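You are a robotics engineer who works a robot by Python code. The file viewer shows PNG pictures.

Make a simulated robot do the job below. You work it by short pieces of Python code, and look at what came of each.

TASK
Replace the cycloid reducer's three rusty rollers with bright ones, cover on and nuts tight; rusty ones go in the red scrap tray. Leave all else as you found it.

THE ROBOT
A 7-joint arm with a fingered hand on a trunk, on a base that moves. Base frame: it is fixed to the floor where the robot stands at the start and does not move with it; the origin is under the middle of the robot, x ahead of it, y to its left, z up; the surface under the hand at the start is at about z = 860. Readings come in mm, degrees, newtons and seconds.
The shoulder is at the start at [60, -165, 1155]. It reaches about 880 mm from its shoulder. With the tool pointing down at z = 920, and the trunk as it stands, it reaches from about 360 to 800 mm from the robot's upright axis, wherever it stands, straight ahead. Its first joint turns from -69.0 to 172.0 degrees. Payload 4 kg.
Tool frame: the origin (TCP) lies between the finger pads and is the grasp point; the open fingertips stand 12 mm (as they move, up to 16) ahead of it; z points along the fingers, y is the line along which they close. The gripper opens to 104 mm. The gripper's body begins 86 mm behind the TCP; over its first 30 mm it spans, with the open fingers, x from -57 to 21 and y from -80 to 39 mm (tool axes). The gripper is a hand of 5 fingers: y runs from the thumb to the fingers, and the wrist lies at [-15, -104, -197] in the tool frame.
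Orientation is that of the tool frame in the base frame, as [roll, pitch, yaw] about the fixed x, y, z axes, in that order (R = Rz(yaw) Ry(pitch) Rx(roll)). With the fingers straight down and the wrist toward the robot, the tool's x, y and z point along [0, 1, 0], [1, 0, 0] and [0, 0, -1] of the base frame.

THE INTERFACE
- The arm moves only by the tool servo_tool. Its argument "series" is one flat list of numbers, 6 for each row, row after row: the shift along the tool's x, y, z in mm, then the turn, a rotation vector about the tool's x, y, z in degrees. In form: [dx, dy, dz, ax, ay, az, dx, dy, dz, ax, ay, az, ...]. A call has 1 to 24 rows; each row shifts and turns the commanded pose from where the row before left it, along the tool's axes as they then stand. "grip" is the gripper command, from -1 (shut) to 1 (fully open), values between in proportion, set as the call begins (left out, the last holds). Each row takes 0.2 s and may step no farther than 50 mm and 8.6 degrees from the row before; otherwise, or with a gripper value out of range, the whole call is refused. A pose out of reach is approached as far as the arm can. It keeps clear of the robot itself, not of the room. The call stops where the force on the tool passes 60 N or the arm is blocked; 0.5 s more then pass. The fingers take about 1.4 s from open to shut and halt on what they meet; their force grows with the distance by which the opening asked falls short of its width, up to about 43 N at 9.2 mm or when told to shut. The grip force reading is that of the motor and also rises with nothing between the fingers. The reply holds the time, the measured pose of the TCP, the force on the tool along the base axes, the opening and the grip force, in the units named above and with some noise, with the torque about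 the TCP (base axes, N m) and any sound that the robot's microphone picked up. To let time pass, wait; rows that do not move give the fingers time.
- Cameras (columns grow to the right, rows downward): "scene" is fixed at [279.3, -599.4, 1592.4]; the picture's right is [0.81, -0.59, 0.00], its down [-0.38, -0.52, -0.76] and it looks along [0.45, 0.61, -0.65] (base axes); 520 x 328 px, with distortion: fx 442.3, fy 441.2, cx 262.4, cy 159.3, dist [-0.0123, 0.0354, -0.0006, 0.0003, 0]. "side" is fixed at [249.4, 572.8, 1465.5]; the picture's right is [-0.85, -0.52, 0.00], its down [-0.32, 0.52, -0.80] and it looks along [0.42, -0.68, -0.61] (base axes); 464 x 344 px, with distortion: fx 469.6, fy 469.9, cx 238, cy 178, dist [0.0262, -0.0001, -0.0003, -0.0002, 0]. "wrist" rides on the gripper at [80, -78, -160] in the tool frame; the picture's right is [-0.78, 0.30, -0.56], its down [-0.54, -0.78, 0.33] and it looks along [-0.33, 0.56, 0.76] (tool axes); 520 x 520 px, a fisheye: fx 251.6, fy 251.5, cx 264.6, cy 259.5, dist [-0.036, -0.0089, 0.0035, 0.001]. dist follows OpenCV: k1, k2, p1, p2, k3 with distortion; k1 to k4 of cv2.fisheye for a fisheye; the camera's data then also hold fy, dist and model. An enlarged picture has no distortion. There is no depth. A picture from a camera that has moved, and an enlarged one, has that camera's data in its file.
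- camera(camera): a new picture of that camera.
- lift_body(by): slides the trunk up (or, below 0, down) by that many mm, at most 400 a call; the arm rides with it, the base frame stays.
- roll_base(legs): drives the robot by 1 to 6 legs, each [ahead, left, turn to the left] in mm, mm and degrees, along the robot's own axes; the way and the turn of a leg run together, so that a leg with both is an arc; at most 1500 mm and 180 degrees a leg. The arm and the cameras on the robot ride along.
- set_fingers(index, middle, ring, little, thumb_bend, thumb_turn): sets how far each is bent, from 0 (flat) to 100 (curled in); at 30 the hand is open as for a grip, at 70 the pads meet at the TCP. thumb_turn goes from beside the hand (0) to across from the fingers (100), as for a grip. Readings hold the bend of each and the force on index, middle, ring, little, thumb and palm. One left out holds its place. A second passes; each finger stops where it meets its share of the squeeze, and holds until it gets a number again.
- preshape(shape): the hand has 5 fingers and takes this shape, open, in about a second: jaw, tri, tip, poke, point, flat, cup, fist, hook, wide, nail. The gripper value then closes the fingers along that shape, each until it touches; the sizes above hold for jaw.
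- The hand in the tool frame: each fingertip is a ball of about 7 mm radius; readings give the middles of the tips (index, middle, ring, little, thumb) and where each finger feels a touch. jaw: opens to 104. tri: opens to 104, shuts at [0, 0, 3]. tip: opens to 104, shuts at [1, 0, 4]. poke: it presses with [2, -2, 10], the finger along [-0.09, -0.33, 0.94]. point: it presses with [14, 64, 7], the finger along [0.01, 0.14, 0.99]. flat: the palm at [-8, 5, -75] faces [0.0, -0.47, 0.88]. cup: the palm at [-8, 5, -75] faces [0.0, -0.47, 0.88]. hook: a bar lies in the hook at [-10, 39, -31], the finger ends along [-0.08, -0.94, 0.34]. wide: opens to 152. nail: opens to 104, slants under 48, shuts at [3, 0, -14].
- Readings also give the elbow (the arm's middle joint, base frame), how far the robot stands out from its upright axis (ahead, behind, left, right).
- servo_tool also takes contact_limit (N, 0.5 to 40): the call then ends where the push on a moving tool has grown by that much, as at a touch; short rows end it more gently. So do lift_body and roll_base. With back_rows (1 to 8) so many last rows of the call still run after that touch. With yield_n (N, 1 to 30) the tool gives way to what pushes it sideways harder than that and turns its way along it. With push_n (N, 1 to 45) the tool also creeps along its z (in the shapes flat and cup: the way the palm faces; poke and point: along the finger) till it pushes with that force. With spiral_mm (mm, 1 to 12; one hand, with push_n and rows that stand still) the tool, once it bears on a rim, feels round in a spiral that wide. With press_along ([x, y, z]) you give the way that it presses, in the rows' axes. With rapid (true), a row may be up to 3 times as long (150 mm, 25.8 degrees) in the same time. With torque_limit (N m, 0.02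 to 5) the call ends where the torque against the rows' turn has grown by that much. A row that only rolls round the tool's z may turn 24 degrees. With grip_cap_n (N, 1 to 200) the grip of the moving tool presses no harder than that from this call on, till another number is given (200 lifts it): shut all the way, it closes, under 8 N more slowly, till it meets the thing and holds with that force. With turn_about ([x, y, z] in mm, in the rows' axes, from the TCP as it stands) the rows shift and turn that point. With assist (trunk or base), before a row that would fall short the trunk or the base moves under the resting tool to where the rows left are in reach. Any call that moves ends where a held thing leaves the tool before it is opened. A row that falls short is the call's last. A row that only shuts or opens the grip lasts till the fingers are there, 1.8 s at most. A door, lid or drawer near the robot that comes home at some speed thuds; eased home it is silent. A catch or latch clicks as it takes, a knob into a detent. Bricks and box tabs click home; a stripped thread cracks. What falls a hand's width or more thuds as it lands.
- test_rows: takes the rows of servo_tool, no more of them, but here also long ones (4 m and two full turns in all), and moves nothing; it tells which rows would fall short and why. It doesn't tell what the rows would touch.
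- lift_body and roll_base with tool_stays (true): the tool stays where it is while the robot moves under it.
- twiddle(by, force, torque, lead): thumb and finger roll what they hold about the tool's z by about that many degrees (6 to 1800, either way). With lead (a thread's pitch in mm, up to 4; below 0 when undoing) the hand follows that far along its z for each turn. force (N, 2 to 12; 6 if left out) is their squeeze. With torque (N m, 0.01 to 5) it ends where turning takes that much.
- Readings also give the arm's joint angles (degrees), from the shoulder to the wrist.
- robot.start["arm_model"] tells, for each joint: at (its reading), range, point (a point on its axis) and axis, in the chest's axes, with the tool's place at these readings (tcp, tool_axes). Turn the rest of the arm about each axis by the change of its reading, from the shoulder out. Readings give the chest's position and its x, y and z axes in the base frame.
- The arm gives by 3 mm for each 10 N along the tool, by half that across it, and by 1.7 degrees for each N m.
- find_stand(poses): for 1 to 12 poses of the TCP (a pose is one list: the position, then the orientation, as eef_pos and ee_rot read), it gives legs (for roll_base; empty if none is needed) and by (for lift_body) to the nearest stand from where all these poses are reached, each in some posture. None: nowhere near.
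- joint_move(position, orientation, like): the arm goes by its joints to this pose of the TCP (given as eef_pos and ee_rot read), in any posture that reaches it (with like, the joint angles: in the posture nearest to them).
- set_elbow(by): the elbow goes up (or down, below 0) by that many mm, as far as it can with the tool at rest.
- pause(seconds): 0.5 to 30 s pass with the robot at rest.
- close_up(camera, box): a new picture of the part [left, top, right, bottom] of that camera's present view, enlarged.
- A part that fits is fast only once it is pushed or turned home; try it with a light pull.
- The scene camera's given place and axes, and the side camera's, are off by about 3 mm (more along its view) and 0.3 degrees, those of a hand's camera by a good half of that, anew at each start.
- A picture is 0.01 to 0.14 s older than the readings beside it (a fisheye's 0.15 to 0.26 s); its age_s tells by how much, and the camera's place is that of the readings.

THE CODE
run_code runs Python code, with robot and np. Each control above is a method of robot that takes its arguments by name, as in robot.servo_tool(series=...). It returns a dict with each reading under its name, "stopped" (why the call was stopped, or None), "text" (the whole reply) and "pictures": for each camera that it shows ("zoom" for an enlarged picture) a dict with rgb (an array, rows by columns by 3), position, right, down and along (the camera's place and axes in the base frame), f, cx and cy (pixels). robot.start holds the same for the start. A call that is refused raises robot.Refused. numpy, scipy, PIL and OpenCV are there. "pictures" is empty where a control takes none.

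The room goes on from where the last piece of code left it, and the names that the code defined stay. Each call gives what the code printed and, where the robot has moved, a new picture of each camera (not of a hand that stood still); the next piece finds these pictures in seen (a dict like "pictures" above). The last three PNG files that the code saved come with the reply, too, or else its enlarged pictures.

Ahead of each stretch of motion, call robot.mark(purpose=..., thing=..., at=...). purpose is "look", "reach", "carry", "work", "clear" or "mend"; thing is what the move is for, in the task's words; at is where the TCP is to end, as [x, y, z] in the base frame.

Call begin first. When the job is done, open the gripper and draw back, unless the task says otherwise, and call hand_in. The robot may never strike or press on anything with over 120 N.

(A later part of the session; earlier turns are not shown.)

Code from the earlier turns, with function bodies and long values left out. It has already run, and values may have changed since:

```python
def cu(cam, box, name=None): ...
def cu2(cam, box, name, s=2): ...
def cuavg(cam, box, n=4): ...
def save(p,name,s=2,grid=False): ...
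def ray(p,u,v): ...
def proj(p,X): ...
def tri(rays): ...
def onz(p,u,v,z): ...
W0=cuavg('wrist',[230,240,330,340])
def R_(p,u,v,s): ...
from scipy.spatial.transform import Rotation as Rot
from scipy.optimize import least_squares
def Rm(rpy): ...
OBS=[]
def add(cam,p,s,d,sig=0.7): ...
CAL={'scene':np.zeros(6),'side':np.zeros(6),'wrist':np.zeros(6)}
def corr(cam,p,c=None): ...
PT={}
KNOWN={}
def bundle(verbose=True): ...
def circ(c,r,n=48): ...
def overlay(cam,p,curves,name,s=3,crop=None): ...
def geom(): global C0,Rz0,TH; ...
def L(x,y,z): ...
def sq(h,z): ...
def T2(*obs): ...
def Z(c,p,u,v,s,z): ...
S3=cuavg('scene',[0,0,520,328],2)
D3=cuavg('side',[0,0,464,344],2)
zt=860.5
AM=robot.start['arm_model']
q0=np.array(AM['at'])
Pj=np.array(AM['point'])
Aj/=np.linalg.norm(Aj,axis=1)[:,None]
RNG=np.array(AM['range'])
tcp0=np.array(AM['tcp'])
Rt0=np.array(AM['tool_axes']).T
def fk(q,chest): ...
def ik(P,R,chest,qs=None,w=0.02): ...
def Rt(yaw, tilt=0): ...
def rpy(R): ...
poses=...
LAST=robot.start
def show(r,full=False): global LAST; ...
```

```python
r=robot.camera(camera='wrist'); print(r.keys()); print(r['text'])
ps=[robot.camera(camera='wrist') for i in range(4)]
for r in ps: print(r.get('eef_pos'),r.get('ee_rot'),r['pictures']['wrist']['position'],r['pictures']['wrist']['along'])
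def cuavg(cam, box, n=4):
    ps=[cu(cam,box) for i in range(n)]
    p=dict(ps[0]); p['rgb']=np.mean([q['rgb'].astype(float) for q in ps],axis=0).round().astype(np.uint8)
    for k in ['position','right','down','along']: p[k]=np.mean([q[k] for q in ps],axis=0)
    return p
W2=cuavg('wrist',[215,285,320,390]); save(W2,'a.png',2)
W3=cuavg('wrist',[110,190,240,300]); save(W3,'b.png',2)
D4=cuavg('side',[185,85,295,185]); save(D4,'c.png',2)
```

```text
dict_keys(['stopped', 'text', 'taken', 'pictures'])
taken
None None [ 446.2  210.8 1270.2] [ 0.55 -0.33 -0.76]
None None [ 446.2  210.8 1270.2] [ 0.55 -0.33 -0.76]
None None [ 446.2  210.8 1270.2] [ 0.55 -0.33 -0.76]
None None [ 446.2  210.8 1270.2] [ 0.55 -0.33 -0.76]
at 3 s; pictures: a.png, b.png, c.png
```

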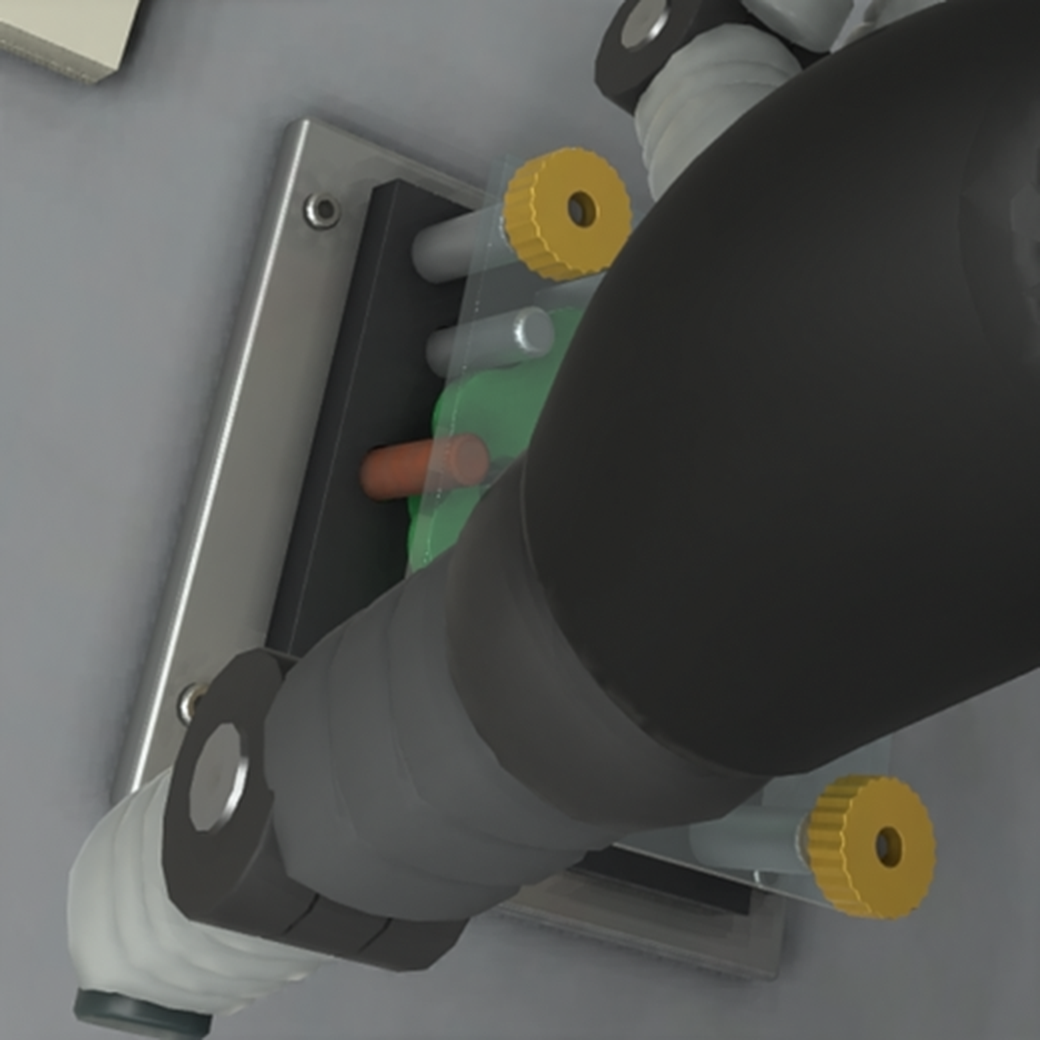

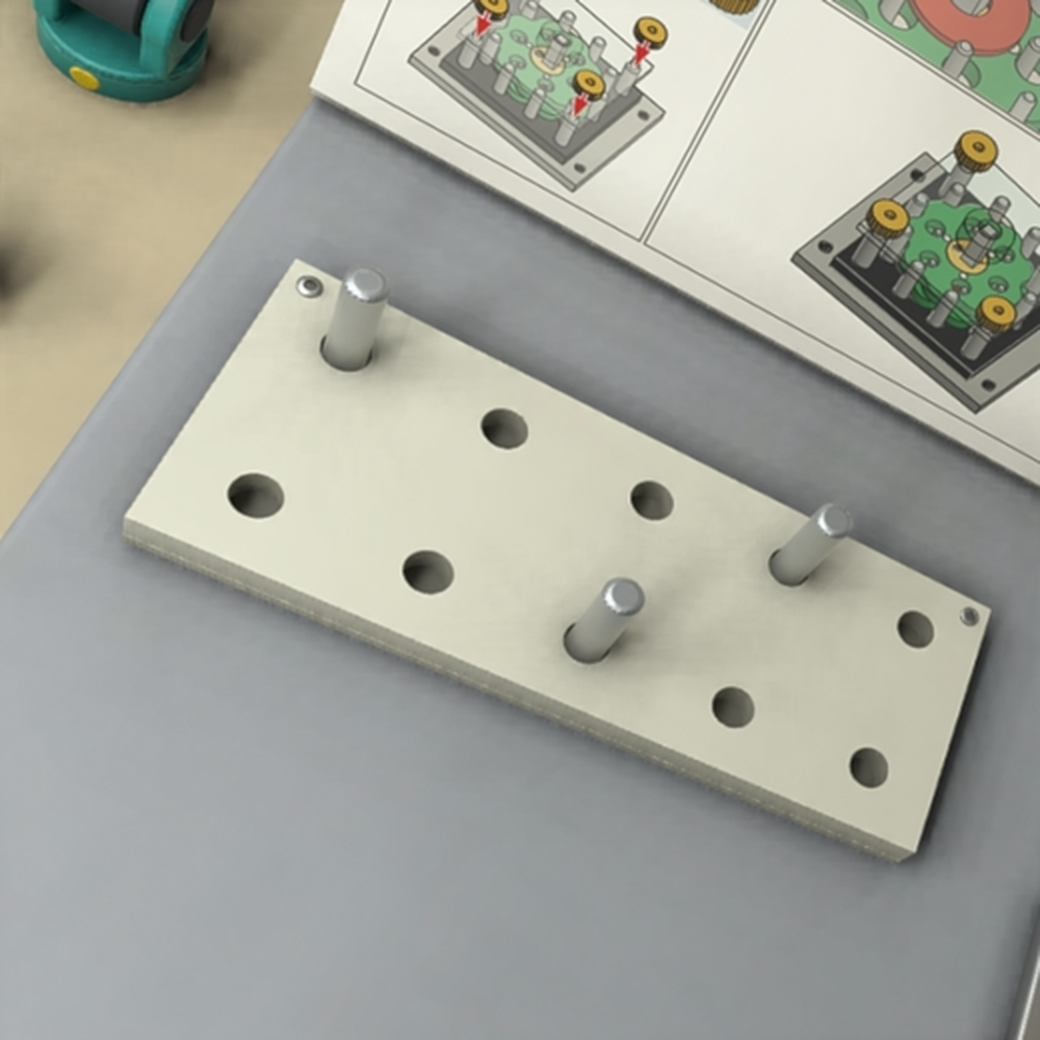

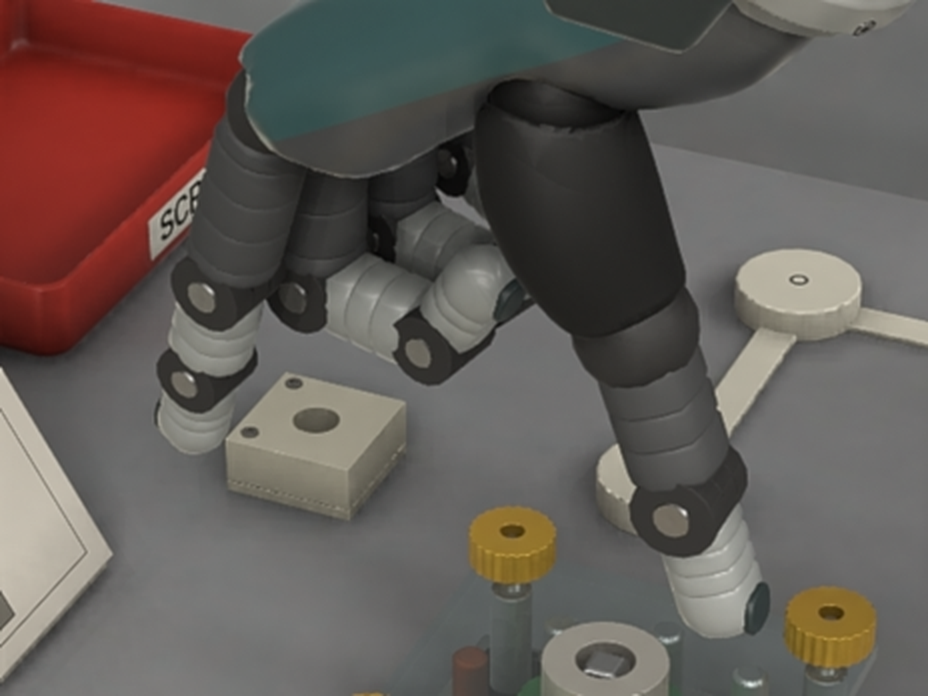

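```python
for r,p in [(robot.start,robot.start['pictures']['wrist']),(robot.start,W0),(LAST,W2),(LAST,seen['wrist'])]:
    R=Rm(r['ee_rot']); print(R.T@(p['position']-np.array(r['eef_pos'])), np.round(R.T@p['right'],4).tolist(), np.round(R.T@p['along'],4).tolist(),p['position'])
add('wrist',W2,2,{'nPP':(581,209),'nMM':(889,847),'rA':(469,459),'b1':(536,332),'sPP':(326,209)})
add('wrist',W3,2,{'k1':(835,520),'k2':(625,595),'k3':(366,284),'hF0':(916,629),'hN0':(868,767),'hN1':(733,707),'hF2':(651,500),'hF3':(504,428),'hN3':(428,571),'hN4':(256,495),'ks0':(970,616),'ks4':(310,285),'kc0':(916,851),'kc1':(991,609)})
bundle();geom()
```

```text
[  77.88  -76.78 -158.53] [-0.7768, 0.2931, -0.5574] [-0.3348, 0.5573, 0.7598] [ 355.8  209.1 1269.4]
[  77.88  -76.78 -158.53] [-0.7768, 0.2931, -0.5574] [-0.3348, 0.5573, 0.7598] [ 355.8  209.1 1269.4]
[  80.78  -76.28 -159.13] [-0.7764, 0.2955, -0.5566] [-0.334, 0.5561, 0.761] [ 446.2  210.8 1270.2]
[  80.78  -76.28 -159.13] [-0.7764, 0.2955, -0.5566] [-0.334, 0.5561, 0.761] [ 446.2  210.8 1270.2]
rms 0.410593167755927 {'scene': array([ 0.04, -0.43, -2.12,  0.02, -0.14, -0.13]), 'side': array([ 0.06, -0.47,  2.83,  0.13,  0.01,  0.06]), 'wrist': array([-0.34,  0.01,  0.  ,  0.04, -0.04, -0.  ])}
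b1 [599.11   3.97 914.09] [1.58 1.5  2.03]
b2 [619.47 -17.43 914.02] [1.62 1.53 2.05]
b5 [582.25 -85.91 914.11] [1.57 1.63 2.03]
b9 [543.39  -3.16 914.02] [1.49 1.51 2.  ]
hF0 [678.91 121.75 874.81] [1.84 1.46 2.3 ]
hF1 [673.86 161.14 874.39] [1.86 1.47 2.34]
hF2 [668.53 201.18 874.77] [1.86 1.45 2.37]
hF3 [663.32 240.82 874.89] [1.87 1.46 2.41]
hF4 [658.26 280.38 874.56] [1.89 1.5  2.46]
hN0 [634.25 115.96 874.66] [1.72 1.45 2.26]
hN1 [629.17 155.59 874.68] [1.73 1.43 2.29]
hN2 [623.98 195.25 874.35] [1.75 1.45 2.34]
hN3 [618.81 234.92 874.77] [1.75 1.43 2.38]
hN4 [613.59 274.61 874.73] [1.74 1.46 2.39]
hub [576.13 -38.2  937.1 ] [1.52 1.54 1.94]
k1 [673.73 161.19 908.53] [1.81 1.42 2.2 ]
k2 [623.95 194.98 908.69] [1.7  1.39 2.2 ]
k3 [658.   280.38 908.57] [1.85 1.46 2.32]
kc0 [619.92  93.99 874.55] [1.68 1.45 2.23]
kc1 [698.66 104.15 874.66] [1.89 1.48 2.3 ]
ks0 [692.03 109.22 875.87] [1.87 1.48 2.3 ]
ks4 [667.98 295.68 875.51] [1.91 1.52 2.45]
nMM [535.53 -91.11 935.23] [1.47 1.61 1.93]
nMP [523.56   2.4  935.02] [1.44 1.49 1.92]
nPM [628.67 -78.65 935.23] [1.63 1.61 1.99]
nPP [616.77  14.53 935.32] [1.59 1.47 1.98]
rA [569.98   9.61 913.94] [1.53 1.48 2.01]
rB [623.43 -46.78 913.94] [1.63 1.57 2.05]
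rC [532.78 -58.48 914.26] [1.51 1.66 2.04]
sMP [517.52  25.91 873.38] [1.51 1.5  2.15]
sPP [617.17  38.29 872.5 ] [1.77 1.6  2.43]
[576.13 -38.21 935.2 ] 7.400528959717185 [np.float64(66.57936979541398), np.float64(66.43205843624983), np.float64(66.68380185588579), np.float64(66.30348491872988)]
at 3 s; pictures: none, as the robot has not moved
```

```python
ch=np.array([93,-1,1155.])
for yaw in (-15,7,30,50,75):
  print('yaw',yaw)
  for n,P in [('nMP',[523,2,934]),('nMM',[535,-92,934]),('nPM',[628,-80,934]),('rC',[532,-59,913]),('k3',[658,279,908]),('cover',[500,215,876]),('nutpark',[470,90,872])]:
    q,e=ik(np.array(P,float),Rt(yaw),ch); print('  ',n,np.round(q),round(e,1))
```

```text
yaw -15
   nMP [  99.   26. -103.  128. -122.   95.  -61.] 0.0
   nMM [  99.   45. -105.  134. -127.   90.  -73.] 0.0
   nPM [  98.   39. -104.  116. -125.   82.  -83.] 0.0
   rC [  96.   38. -106.  132. -129.   91.  -67.] 0.0
   k3 [  83.  -23.  -91.   52. -133.   88.  -88.] 0.8
   cover [  93.  -13. -106.   96. -119.   95.  -53.] 0.0
   nutpark [  92.    5. -108.  122. -125.  100.  -46.] 0.0
yaw 7
   nMP [  98.   34. -103.  132. -128.   81.  -83.] 0.0
   nMM [  98.   54. -104.  135. -129.   73.  -98.] 0.0
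   nPM [  97.   46. -103.  117. -125.   66. -107.] 0.0
   rC [  96.   47. -106.  134. -133.   75.  -91.] 0.0
   k3 [  93.  -16. -103.   63. -119.   69.  -98.] 0.0
   cover [  93.   -7. -107.  104. -127.   84.  -69.] 0.0
   nutpark [  92.   13. -109.  128. -135.   88.  -65.] 0.0
yaw 30
   nMP [  97.   42. -102.  131. -126.   64. -110.] 0.0
   nMM [  97.   61. -103.  133. -121.   57. -128.] 0.0
   nPM [  95.   51. -100.  113. -113.   53. -138.] 0.0
   rC [  95.   54. -106.  132. -127.   57. -119.] 0.0
   k3 [  91.  -10. -101.   67. -116.   57. -122.] 0.0
   cover [  92.    1. -106.  108. -132.   70.  -90.] 0.0
   nutpark [  91.   21. -109.  130. -140.   72.  -88.] 0.0
yaw 50
   nMP [  95.   46. -101.  128. -115.   52. -140.] 0.0
   nMM [  93.   63.  -98.  127. -103.   49. -161.] 0.0
   nPM [ 101.   51. -109.  108.  -91.   42. -172.] 0.6
   rC [  93.   57. -103.  127. -111.   47. -152.] 0.0
   k3 [  87.   -6.  -95.   66. -107.   51. -151.] 0.0
   cover [  92.    6. -106.  108. -129.   55. -112.] 0.0
   nutpark [  91.   27. -109.  128. -136.   56. -112.] 0.0
yaw 75
   nMP [ 116.   40. -125.  123.  -90.   28. -172.] 20.2
   nMM [ 130.   44. -147.  128.  -95.   16. -172.] 57.0
   nPM [ 126.   35. -147.  115.  -93.   10. -172.] 84.3
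   rC [ 127.   38. -147.  125.  -93.   12. -172.] 38.2
   k3 [  94.   -4. -105.   71.  -90.   38. -172.] 45.0
   cover [  88.   10. -102.  103. -111.   44. -153.] 0.0
   nutpark [  91.   31. -108.  123. -115.   40. -153.] 0.0
at 3 s; pictures: none, as the robot has not moved
```

```python
def onplane_tool(cam,p,u,v,s,r,x):
    o,d=R_(corr(cam,p),u,v,s); R=Rm(r['ee_rot']); o=R.T@(o-np.array(r['eef_pos'])); d=R.T@d
    return o+d*(x-o[0])/d[0]
for n,uv,x in [('midDIP',(417,352),-1),('midPIP',(293,297),-2),('idxPIP',(201,296),10),('idxDIP',(184,382),8),('idxtip',(192,423),0),('thIP',(672,520),9),('thtip',(712,605),0)]:
    print(n,onplane_tool('side',D4,*uv,2,LAST,x))
def toolpts(r,X): return np.array(r['eef_pos'])+np.array(X)@Rm(r['ee_rot']).T
def sph(cam,p,c,rad):
    q=corr(cam,p); d=c-q['position']; d/=np.linalg.norm(d); a=np.cross(d,[0,0,1]);a/=np.linalg.norm(a);b=np.cross(d,a)
    t=np.linspace(0,2*np.pi,40)[:,None]; return c+rad*(a*np.cos(t)+b*np.sin(t))
def tipsov(cam,p,r): return [(sph(cam,p,c,7),'lime') for c in toolpts(r,r['fingertips'])[[0,4]]]
overlay('side',D4,[(sph('side',D4,c,7),'lime') for c in toolpts(LAST,LAST['fingertips'])],'a.png',3)
W4=cuavg('wrist',[200,200,380,400]); overlay('wrist',W4,[(sph('wrist',W4,c,7),'lime') for c in toolpts(LAST,LAST['fingertips'])],'b.png',2)
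```

```text
midDIP [ -1.     6.64 -27.01]
midPIP [ -2.    35.1  -29.56]
idxPIP [ 10.    47.92 -31.91]
idxDIP [ 8.   54.65 -9.39]
idxtip [ 0.   59.31  6.16]
thIP [  9.   -53.43 -16.44]
thtip [  0.   -57.98   6.39]
at 3 s; pictures: a.png, b.png
```

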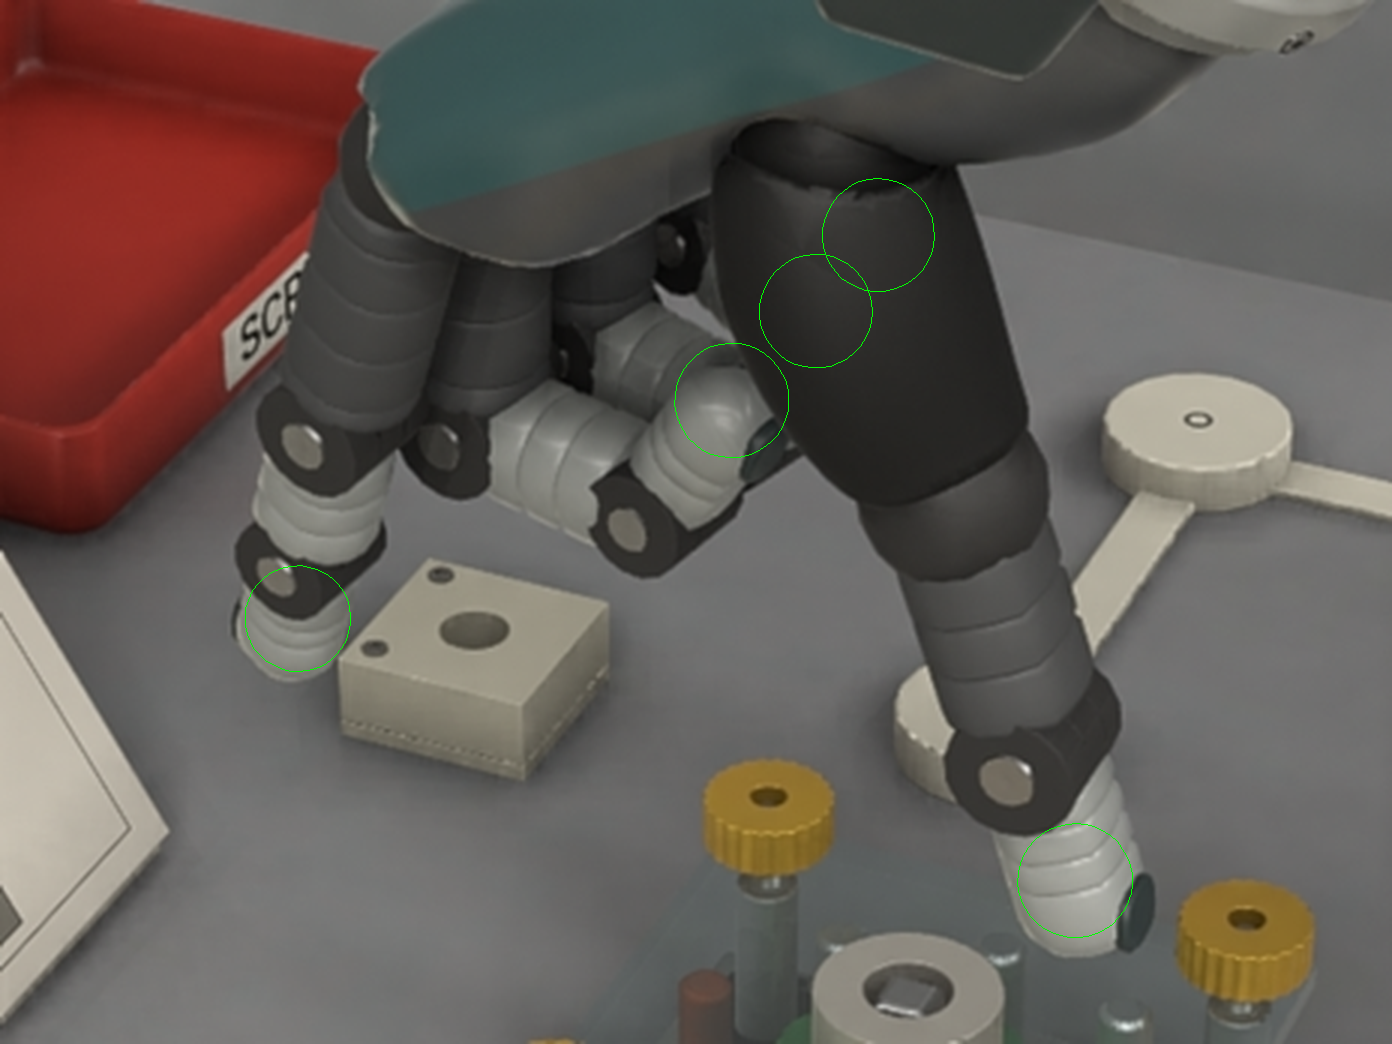

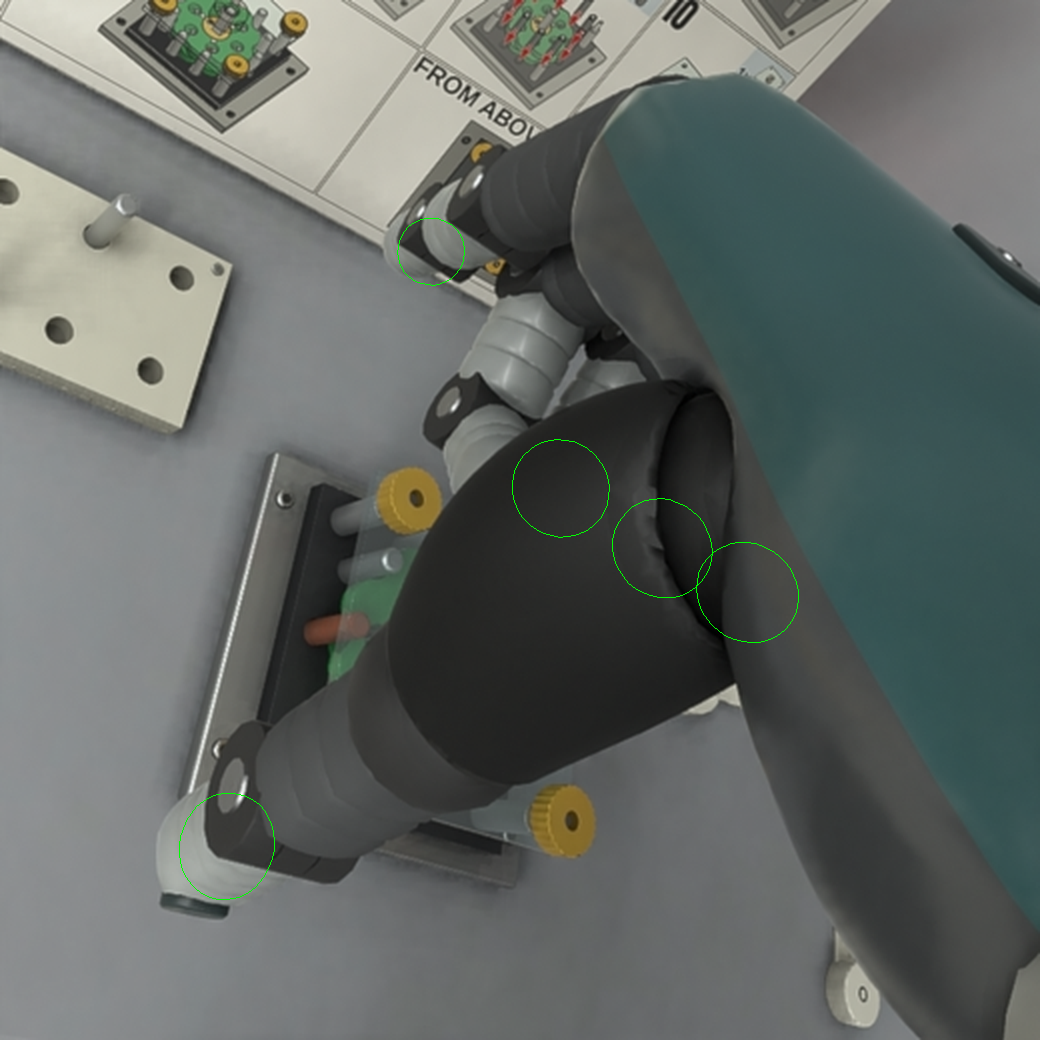

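```python
from scipy.spatial.transform import Slerp
EST=[np.array([522.3,130.9,1110.9]),Rm([-179.87,-0.1,90.0])]
def sync(r,w=1.0):
    P=np.array(r['eef_pos'],float);R=Rm(r['ee_rot'])
    EST[0]=EST[0]+w*(P-EST[0]); EST[1]=Rot.from_rotvec(w*Rot.from_matrix(R@EST[1].T).as_rotvec()).as_matrix()@EST[1]
def G(gap): return float(np.clip(2*gap/104-1,-1,1))
def plan(wps,R1=None,v=38,acc=14,rnd=25,rspan=(0,1),vend=None):
    """smooth path from EST through the corner points wps; turn to R1 over the part rspan of the way"""
    P0,R0=EST; R1=R0 if R1 is None else R1
    W=[P0]+[np.array(w,float) for w in wps]; pts=[W[0]]
    for i in range(1,len(W)-1):
        a,b,c=W[i-1],W[i],W[i+1]; la,lc=np.linalg.norm(b-a),np.linalg.norm(c-b)
        rr=rnd[i-1] if isinstance(rnd,(list,tuple)) else rnd
        da=min(rr,la*(0.5 if i>1 else 0.9)); dc=min(rr,lc*(0.5 if i<len(W)-2 else 0.9))
        p,q=b+(a-b)/la*da,b+(c-b)/lc*dc
        for t in np.linspace(0,1,12): pts.append((1-t)**2*p+2*t*(1-t)*b+t*t*q)
    pts.append(W[-1]); pts=np.array(pts); s=np.r_[0,np.cumsum(np.linalg.norm(np.diff(pts,axis=0),axis=1))]; Ls=s[-1]
    ang=np.degrees(Rot.from_matrix(R0.T@R1).magnitude()); rv=Rot.from_matrix(R0.T@R1).as_rotvec()
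    vv=min(v,np.sqrt(acc*Ls)) if Ls>0 else v
    T=Ls/vv+vv/acc if Ls>1e-6 else 1; ta=vv/acc
    def S(t):
        if Ls<1e-6: return 0
        return 0.5*acc*t*t if t<ta else (Ls-0.5*acc*(T-t)**2 if t>T-ta else 0.5*acc*ta*ta+vv*(t-ta))
    n=max(1,int(np.ceil(T)))
    while True:
        ss=np.array([S(T*(i+1)/n) for i in range(n)]); ss[-1]=Ls
        u=ss/Ls if Ls>1e-6 else (np.arange(n)+1)/n
        u=np.clip((u-rspan[0])/(rspan[1]-rspan[0]),0,1)
        if ang*np.max(np.diff(np.r_[0,u]))<=8.2: break
        n+=1
    return [(np.array([np.interp(x,s,pts[:,k]) for k in range(3)]),R0@Rot.from_rotvec(rv*uu).as_matrix()) for x,uu in zip(ss,u)]
def rows(poses):
    P,R=EST; out=[]
    for Pn,Rn in poses:
        out+=list(R.T@(Pn-P))+list(np.degrees(Rot.from_matrix(R.T@Rn).as_rotvec())); P,R=Pn,Rn
    return [round(float(x),3) for x in out]
def run(poses,w=0.3,full=False,**kw):
    r=None
    while poses:
        part,poses=poses[:24],poses[24:]
        r=robot.servo_tool(series=rows(part),**kw); show(r,full)
        EST[0],EST[1]=part[-1][0].copy(),part[-1][1].copy()
        e=np.array(r['eef_pos'])-EST[0]
        print('    err',e,np.degrees(Rot.from_matrix(Rm(r['ee_rot'])@EST[1].T).as_rotvec()))
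        if r['stopped'] or 'push_n' in kw or 'yield_n' in kw: sync(r); break
        sync(r,w)
    return r
def go(wps,R1=None,v=38,acc=14,rnd=25,rspan=(0,1),**kw): return run(plan(wps,R1,v,acc,rnd,rspan),**kw)
def test(poses): print(robot.test_rows(series=rows(poses[:24]))['text'])
N=PT['nMP']
pl=plan([[N[0],N[1],990],[N[0],N[1],953]],Rt(15),rnd=40)
test(pl)
robot.mark(purpose='reach',thing='nut (near left)',at=[float(N[0]),float(N[1]),933.5])
r=run(pl,grip=G(42),full=True)
```

```text
every row is in reach
fingertips at the last pose, as now bent (base frame): [[579.0, 18.0, 949.0], [522.0, -7.0, 997.0], [522.0, -23.0, 1002.0], [523.0, -35.0, 1008.0], [466.0, -12.0, 950.0]]
time: 5.6
eef_pos: [524.5, 3.2, 952.6]
ee_rot: [-179.8, 0.0, 105.0]
contact_force: [0.2, 0.2, 0.1]
ft_torque: [0.01, 0.01, 0.05]
finger_gap: 40.0
grasp_force: 0.1
shape: tip
bend: [53.0, 93.0, 95.0, 96.0, 54.0, 100.0]
finger forces: [0.0, 0.0, 0.1, 0.1, 0.1, 0.0]
fingertips: [[0.4, 28.1, 4.2], [-8.9, -3.9, -46.9], [-25.1, -6.9, -55.0], [-37.2, -7.8, -61.4], [-0.5, -29.4, 3.1]]
joint angles: [97.6, 37.1, -98.6, 132.3, -125.3, 78.3, -94.3]
elbow: [429.7, -356.1, 1189.6]
joints allow a turn about the tool's z of: [300.0, -50.0]
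trunk travel left (down, up): [-650.0, 260.0]
robot x, y, heading: [86.5, -0.2, 0.0]
stands out: [483.0, 240.0, 240.0, 424.0]
chest position: [92.1, -1.9, 1155.4]
chest axes: [[1.0, -0.0001, -0.0024], [0.0001, 1.0, 0.002], [0.0024, -0.002, 1.0]]
    err [ 0.94  0.8  -0.4 ] [-0.05  0.19  0.  ]
at 6 s; pictures: scene, wrist, side
```

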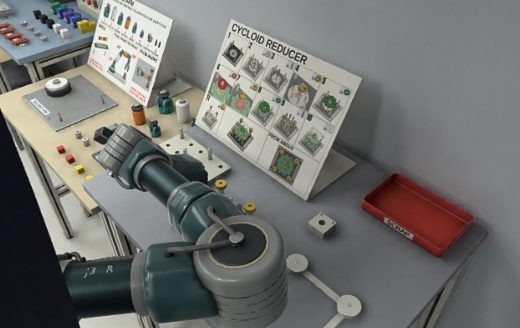

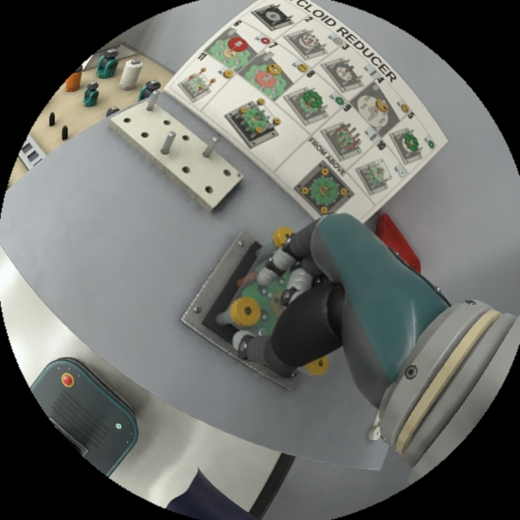

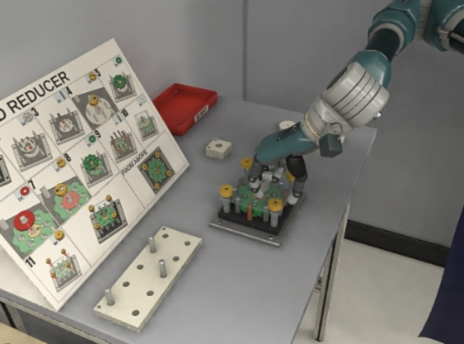

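```python
W5=cuavg('wrist',[175,215,345,385]); D5=cuavg('side',[235,155,320,225])
def nutov(z=0): return [circ(PT[k]+[0,0,z],12) for k in ['nPP','nMP','nMM','nPM']]
overlay('wrist',W5,nutov()+tipsov('wrist',W5,LAST),'a.png',2.5); overlay('side',D5,nutov()+tipsov('side',D5,LAST),'b.png',3)
R=Rm(LAST['ee_rot']); print(R.T@(W5['position']-np.array(LAST['eef_pos'])))
```

```text
[  79.29  -79.32 -158.92]
at 6 s; pictures: a.png, b.png
```

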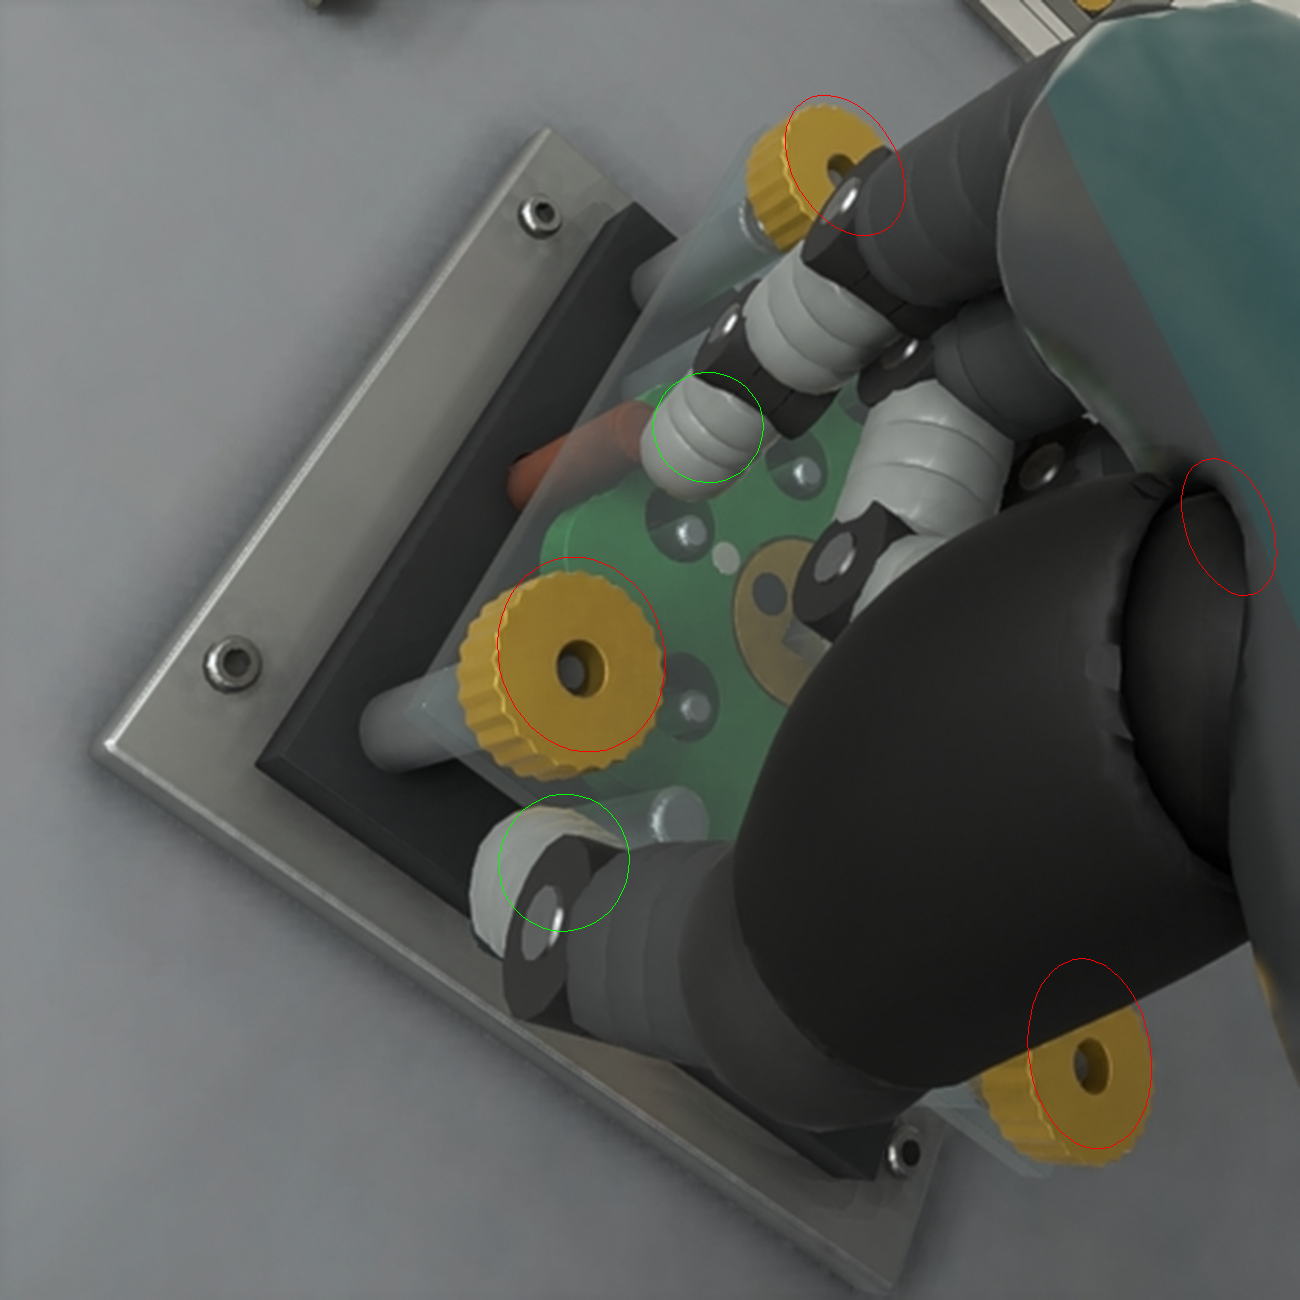

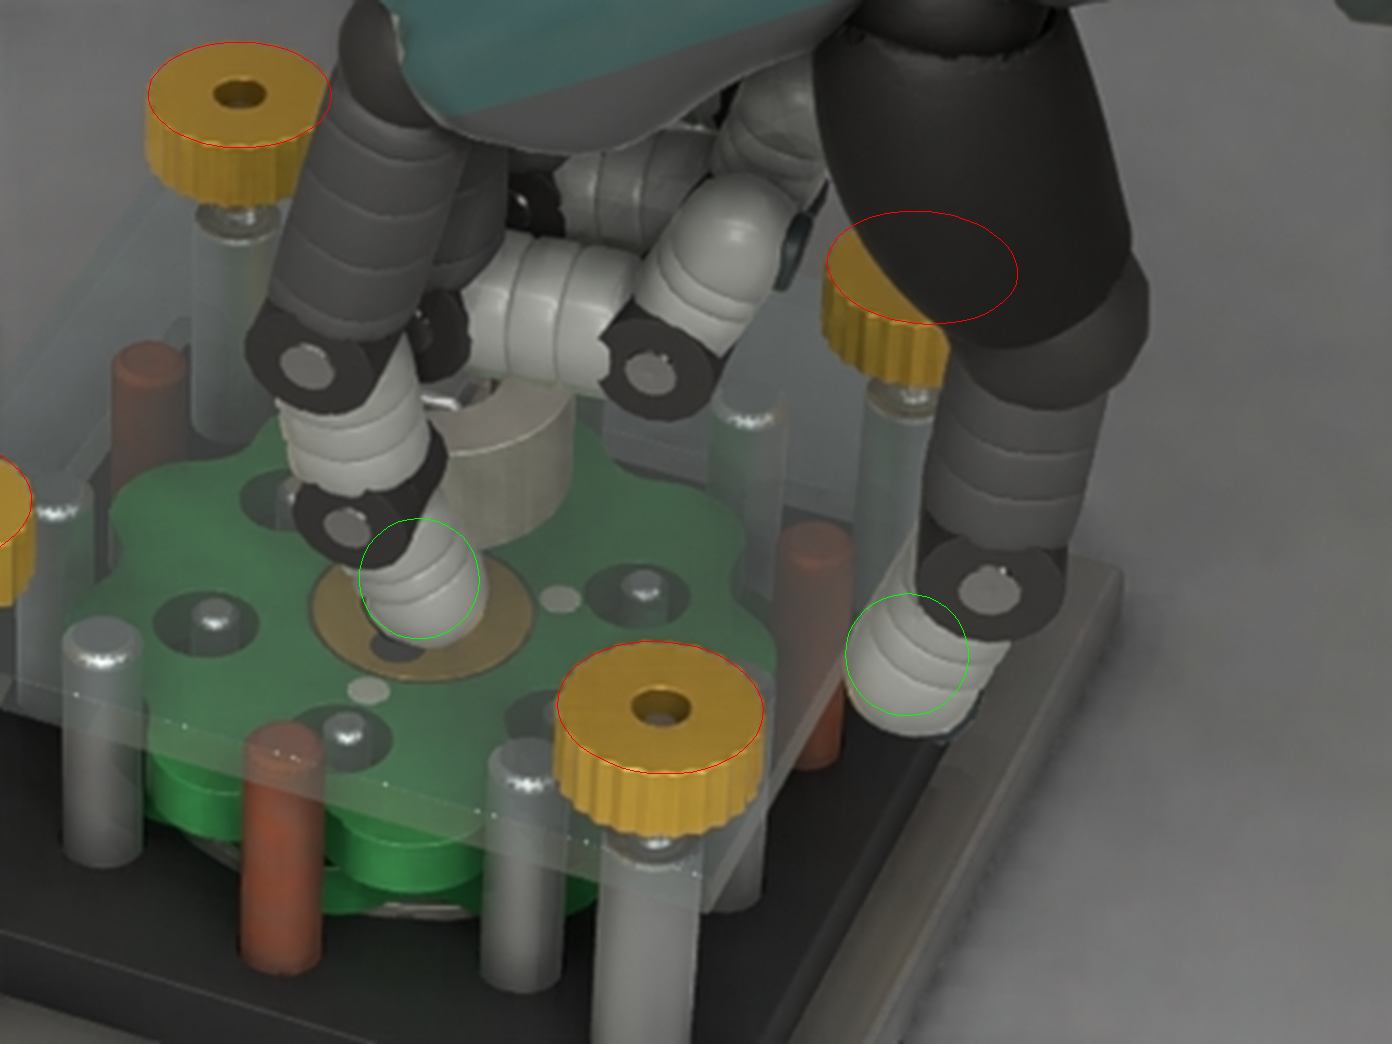

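```python
import inspect
def bundle(verbose=True,sp=0.8,sr=0.08):
    names=sorted({o[2] for o in OBS if sum(1 for q in OBS if q[2]==o[2])>1 or o[2] in KNOWN})
    x0=[]
    for n in names: x0+=list(PT[n] if n in PT else (KNOWN[n][0] if n in KNOWN else tri([ray(o[1],o[3],o[4]) for o in OBS if o[2]==n])[0]))
    cams=['scene','side','wrist']; idx={n:i for i,n in enumerate(names)}
    pics={}
    for o in OBS:
        if o[2] in idx: pics.setdefault(id(o[1]),(o[0],o[1],[]))[2].append((idx[o[2]],o[3],o[4],o[5]))
    pics=[(c,p,np.array(l)) for c,p,l in pics.values()]
    wp=sorted({tuple(np.round(p['position'],1)) for c,p,l in pics if c=='wrist'}); nw=len(wp)
    def res(x):
        r=[];X=x[18+6*nw:].reshape(-1,3)
        for c,p,l in pics:
            i=cams.index(c); cc=x[6*i:6*i+6].copy()
            if c=='wrist':
                j=wp.index(tuple(np.round(p['position'],1))); cc+=x[18+6*j:24+6*j]
            uv=proj(corr(c,p,cc),X[l[:,0].astype(int)])
            r.append(((uv-l[:,1:3])/l[:,3:4]).ravel())
        r.append(x[0:6]/[2,2,4,.2,.2,.2]);r.append(x[6:12]/[2,2,4,.2,.2,.2]);r.append(x[12:18]/[1.1,1.1,2.2,.11,.11,.11])
        r.append(x[18:18+6*nw]/np.tile([sp]*3+[sr]*3,nw))
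        for n,(P,s) in KNOWN.items():
            if n in idx: r.append((X[idx[n]]-P)/s)
        return np.concatenate(r)
    s=least_squares(res,np.r_[np.concatenate([CAL[c] for c in cams]),np.zeros(6*nw),x0],loss='soft_l1',f_scale=2)
    for i,c in enumerate(cams): CAL[c]=s.x[6*i:6*i+6]
    C=np.linalg.inv(s.jac.T@s.jac); sd=np.sqrt(np.diag(C))[18+6*nw:].reshape(-1,3)
    for n in names: PT[n]=s.x[18+6*nw:].reshape(-1,3)[idx[n]]
    print('rms',np.sqrt(np.mean(s.fun**2)),CAL); print(s.x[18:18+6*nw].reshape(-1,6))
    for n in (names if verbose is True else verbose): print(n,PT[n],sd[idx[n]])
add('wrist',W5,2.5,{'nMP':(581,668),'nMM':(1091,1066),'sMP':(235,660),'sPP':(544,212),'sMM':(910,1153)})
bundle(['nMP','nMM','nPP','nPM','k3']);geom()
print(EST[0])
N=PT['nMP']
r=go([[N[0],N[1],N[2]-5+3.3]],Rt(15),v=10,acc=6,contact_limit=6)
r=run([tuple(EST)],grip=-1,grip_cap_n=8,full=True)
```

```text
rms 0.3632682984136489 {'scene': array([-0.18, -0.17, -2.51, -0.03, -0.13, -0.08]), 'side': array([ 0.3 , -0.62,  3.59,  0.12,  0.06,  0.05]), 'wrist': array([-0.05, -0.02,  0.67, -0.04, -0.01,  0.01])}
[[-0.44 -0.21 -0.72  0.01 -0.03 -0.06]
 [ 0.1  -0.59  0.57  0.02  0.02  0.02]
 [ 0.3   0.84  0.21 -0.06  0.    0.05]]
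nMP [522.89   1.44 934.82] [1.39 1.3  1.81]
nMM [534.85 -91.93 935.03] [1.41 1.42 1.82]
nPP [616.11  13.59 935.02] [1.51 1.33 1.87]
nPM [627.93 -79.6  934.97] [1.54 1.43 1.89]
k3 [657.52 279.27 908.15] [1.75 1.41 2.17]
[575.45 -39.12 934.96] 7.37622807506947 [np.float64(66.58004876007975), np.float64(66.38692281765218), np.float64(66.61151463906344), np.float64(66.28043909111706)]
[523.84   2.64 952.88]
t 7.1 pos [522.1, 2.0, 932.8] rot [-179.9, 0.1, 105.2] F [1.4, -1.5, 3.5] T [0.02, -0.1, -0.04] gap 40.2 gf 0.2 ff [0.2, 0.0, 0.1, 0.0, 0.0, 0.0] stop None
    chest axes: [[1.0, -0.0002, -0.0021], [0.0002, 1.0, 0.0023], [0.0021, -0.0023, 1.0]]
    err [-0.79  0.56 -0.32] [-0.12  0.07  0.2 ]
time: 8.6
eef_pos: [522.1, 1.0, 934.4]
ee_rot: [-179.9, 0.0, 105.1]
contact_force: [1.6, -0.6, 0.3]
mean force: [0.98, -0.66, 3.09]
ft_torque: [0.01, 0.06, 0.01]
finger_gap: 7.8
grasp_force: 5.4
shape: tip
bend: [62.0, 93.0, 95.0, 96.0, 68.0, 100.0]
finger forces: [1.4, 0.1, 0.1, 0.0, 1.1, 0.0]
fingertips: [[0.0, 16.1, 5.2], [-8.9, -3.9, -46.9], [-25.0, -7.1, -54.6], [-37.2, -7.8, -61.4], [-1.1, -11.8, 4.0]]
touch: [[0.0, 13.0, 5.1], -, -, -, [0.4, -8.2, 3.5]]
joint angles: [95.3, 37.3, -100.3, 132.7, -129.2, 77.8, -93.1]
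elbow: [431.6, -352.9, 1175.3]
joints allow a turn about the tool's z of: [300.0, -50.0]
trunk travel left (down, up): [-650.0, 260.0]
robot x, y, heading: [86.5, -0.2, 0.0]
stands out: [479.0, 240.0, 240.0, 426.0]
chest position: [91.8, -2.1, 1155.4]
chest axes: [[1.0, -0.0002, -0.0022], [0.0002, 1.0, 0.0022], [0.0022, -0.0022, 1.0]]
    err [-0.55 -0.61  1.37] [0.01 0.08 0.04]
at 9 s; pictures: scene, wrist, side
```

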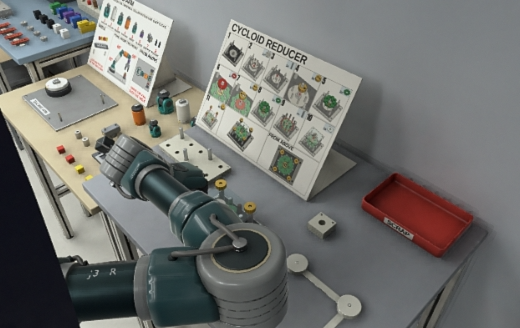

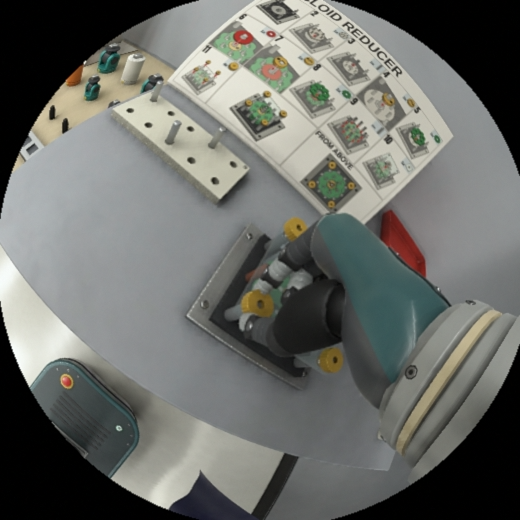

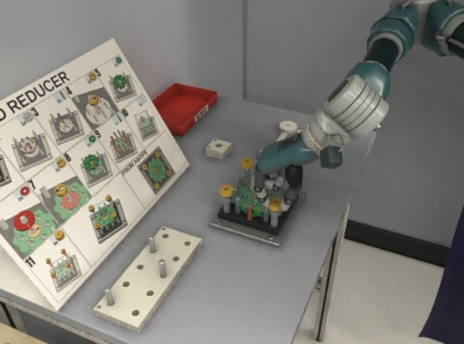

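```python
def look(wbox=[205,245,325,365],dbox=[235,155,320,225],ov=None,tips=True):
    global Wc,Dc
    Wc=cuavg('wrist',wbox,3); Dc=cuavg('side',dbox,3); ov=ov or []
    overlay('wrist',Wc,ov+(tipsov('wrist',Wc,LAST) if tips else []),'a.png',2); overlay('side',Dc,ov+(tipsov('side',Dc,LAST) if tips else []),'b.png',2.5)
look(ov=nutov())
```

```text
at 9 s; pictures: a.png, b.png
```

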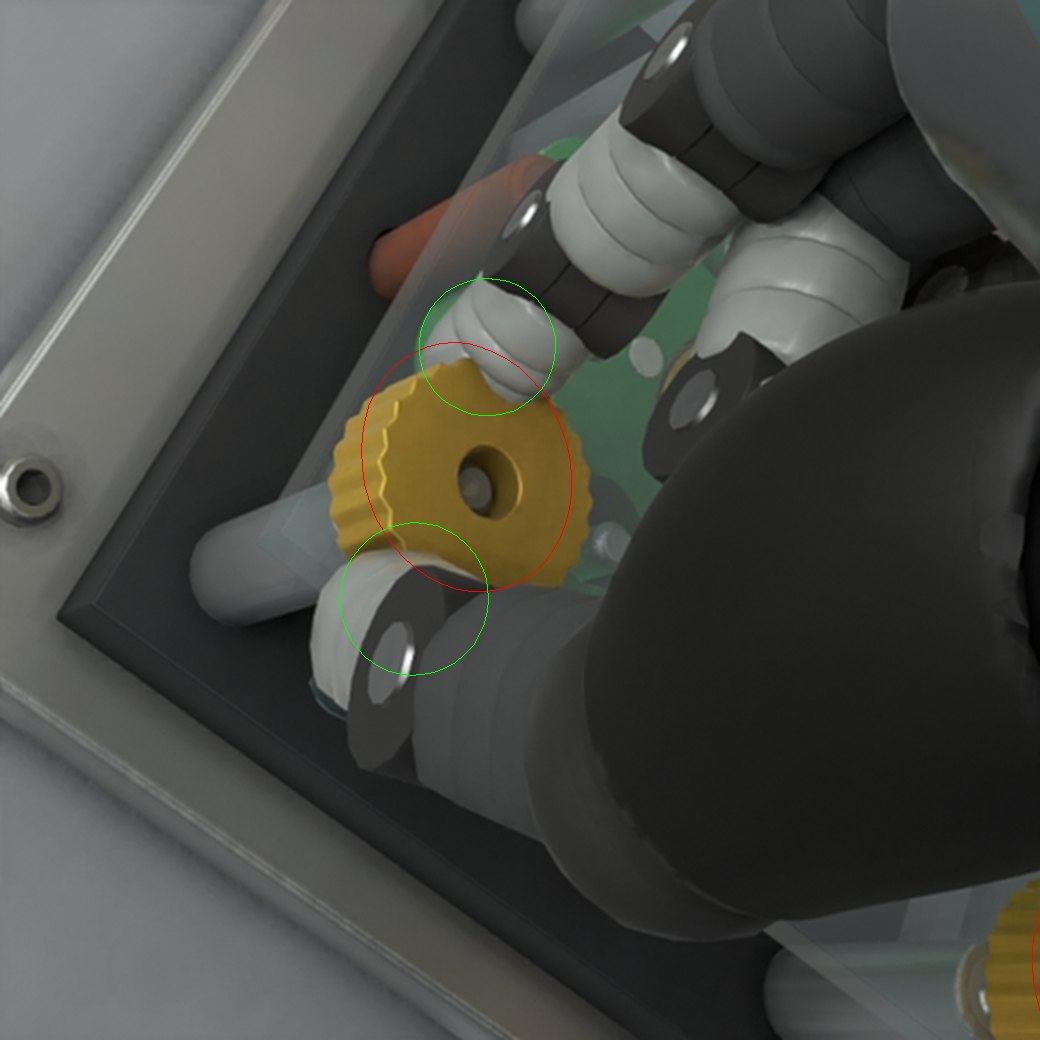

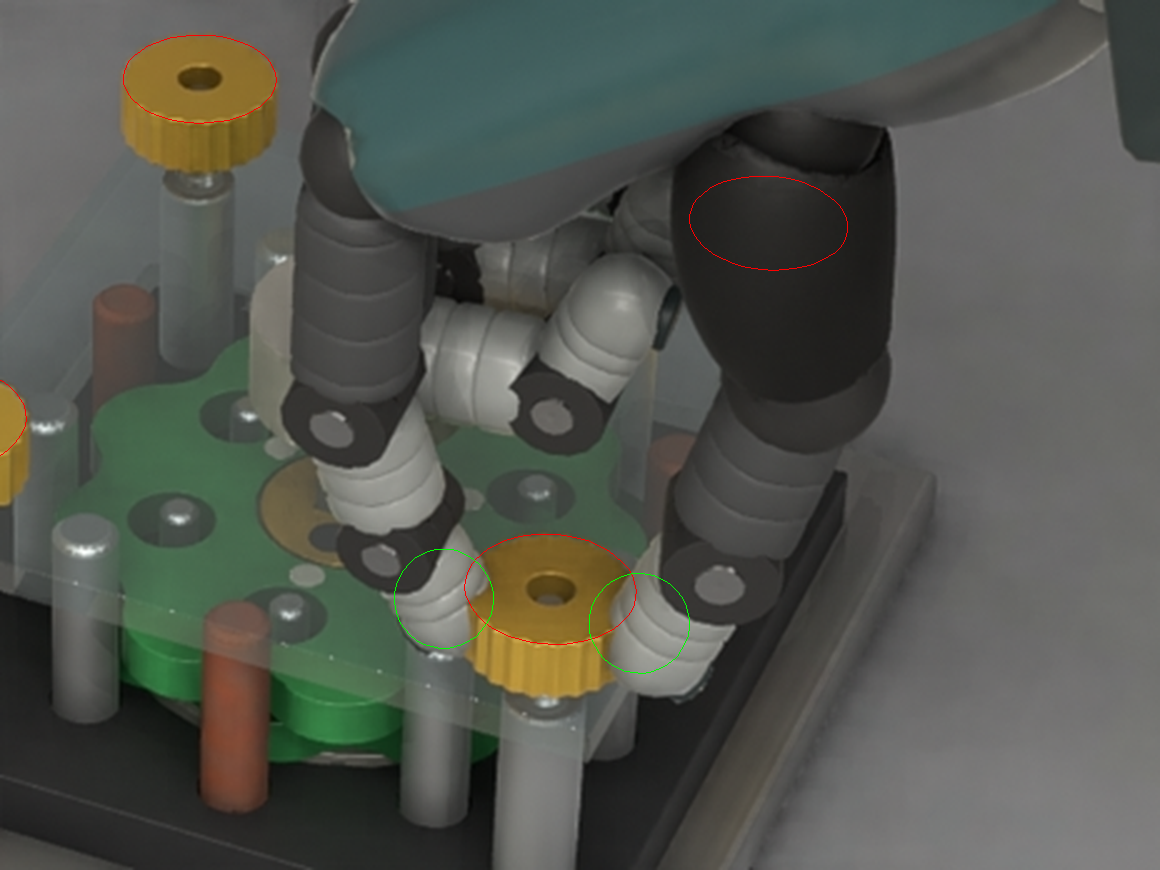

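```python
robot.mark(purpose='work',thing='nut (near left): unscrew',at=[524.4,1.9,936])
R=Rt(15)
r=run([(np.array([524.4,1.9,934.8]),R)])
r=show(robot.twiddle(by=-720,force=8,lead=-1.0),True); sync(r)
look(ov=nutov())
```

```text
t 9.3 pos [523.8, 2.5, 933.4] rot [-179.9, 0.0, 105.0] F [-0.7, -0.4, 0.0] T [-0.02, -0.05, 0.02] gap 7.1 gf 7.9 ff [8.1, 0.0, 0.0, 0.0, 9.1, 0.0] stop None
    chest axes: [[1.0, -0.0002, -0.0022], [0.0002, 1.0, 0.0022], [0.0022, -0.0022, 1.0]]
    err [-0.6  0.6 -1.4] [-0.03  0.1   0.  ]
time: 75.7
eef_pos: [524.9, 2.1, 936.9]
ee_rot: [179.2, -0.2, 105.3]
contact_force: [0.1, 0.2, -0.2]
mean force: [0.08, 0.24, -0.38]
ft_torque: [-0.01, -0.02, -0.02]
finger_gap: 34.7
grasp_force: 0.1
shape: tip
bend: [56.0, 93.0, 95.0, 96.0, 57.0, 100.0]
finger forces: [0.0, 0.0, 0.1, 0.1, 0.0, 0.0]
fingertips: [[-0.2, 23.8, 4.7], [-8.3, -4.2, -46.8], [-25.0, -6.3, -55.9], [-36.6, -7.7, -61.5], [0.1, -25.6, 4.3]]
joint angles: [106.5, 35.2, -111.4, 132.9, -127.9, 69.8, -87.0]
elbow: [426.3, -345.9, 1231.1]
trunk travel left (down, up): [-650.0, 260.0]
robot x, y, heading: [86.5, -0.2, 0.0]
stands out: [482.0, 240.0, 240.0, 421.0]
chest position: [92.1, -1.9, 1155.4]
chest axes: [[1.0, -0.0001, -0.0024], [0.0001, 1.0, 0.002], [0.0024, -0.002, 1.0]]
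fingers rolled: -720.0
strokes: 5
at 76 s; pictures: scene, wrist, side, a.png, b.png
```

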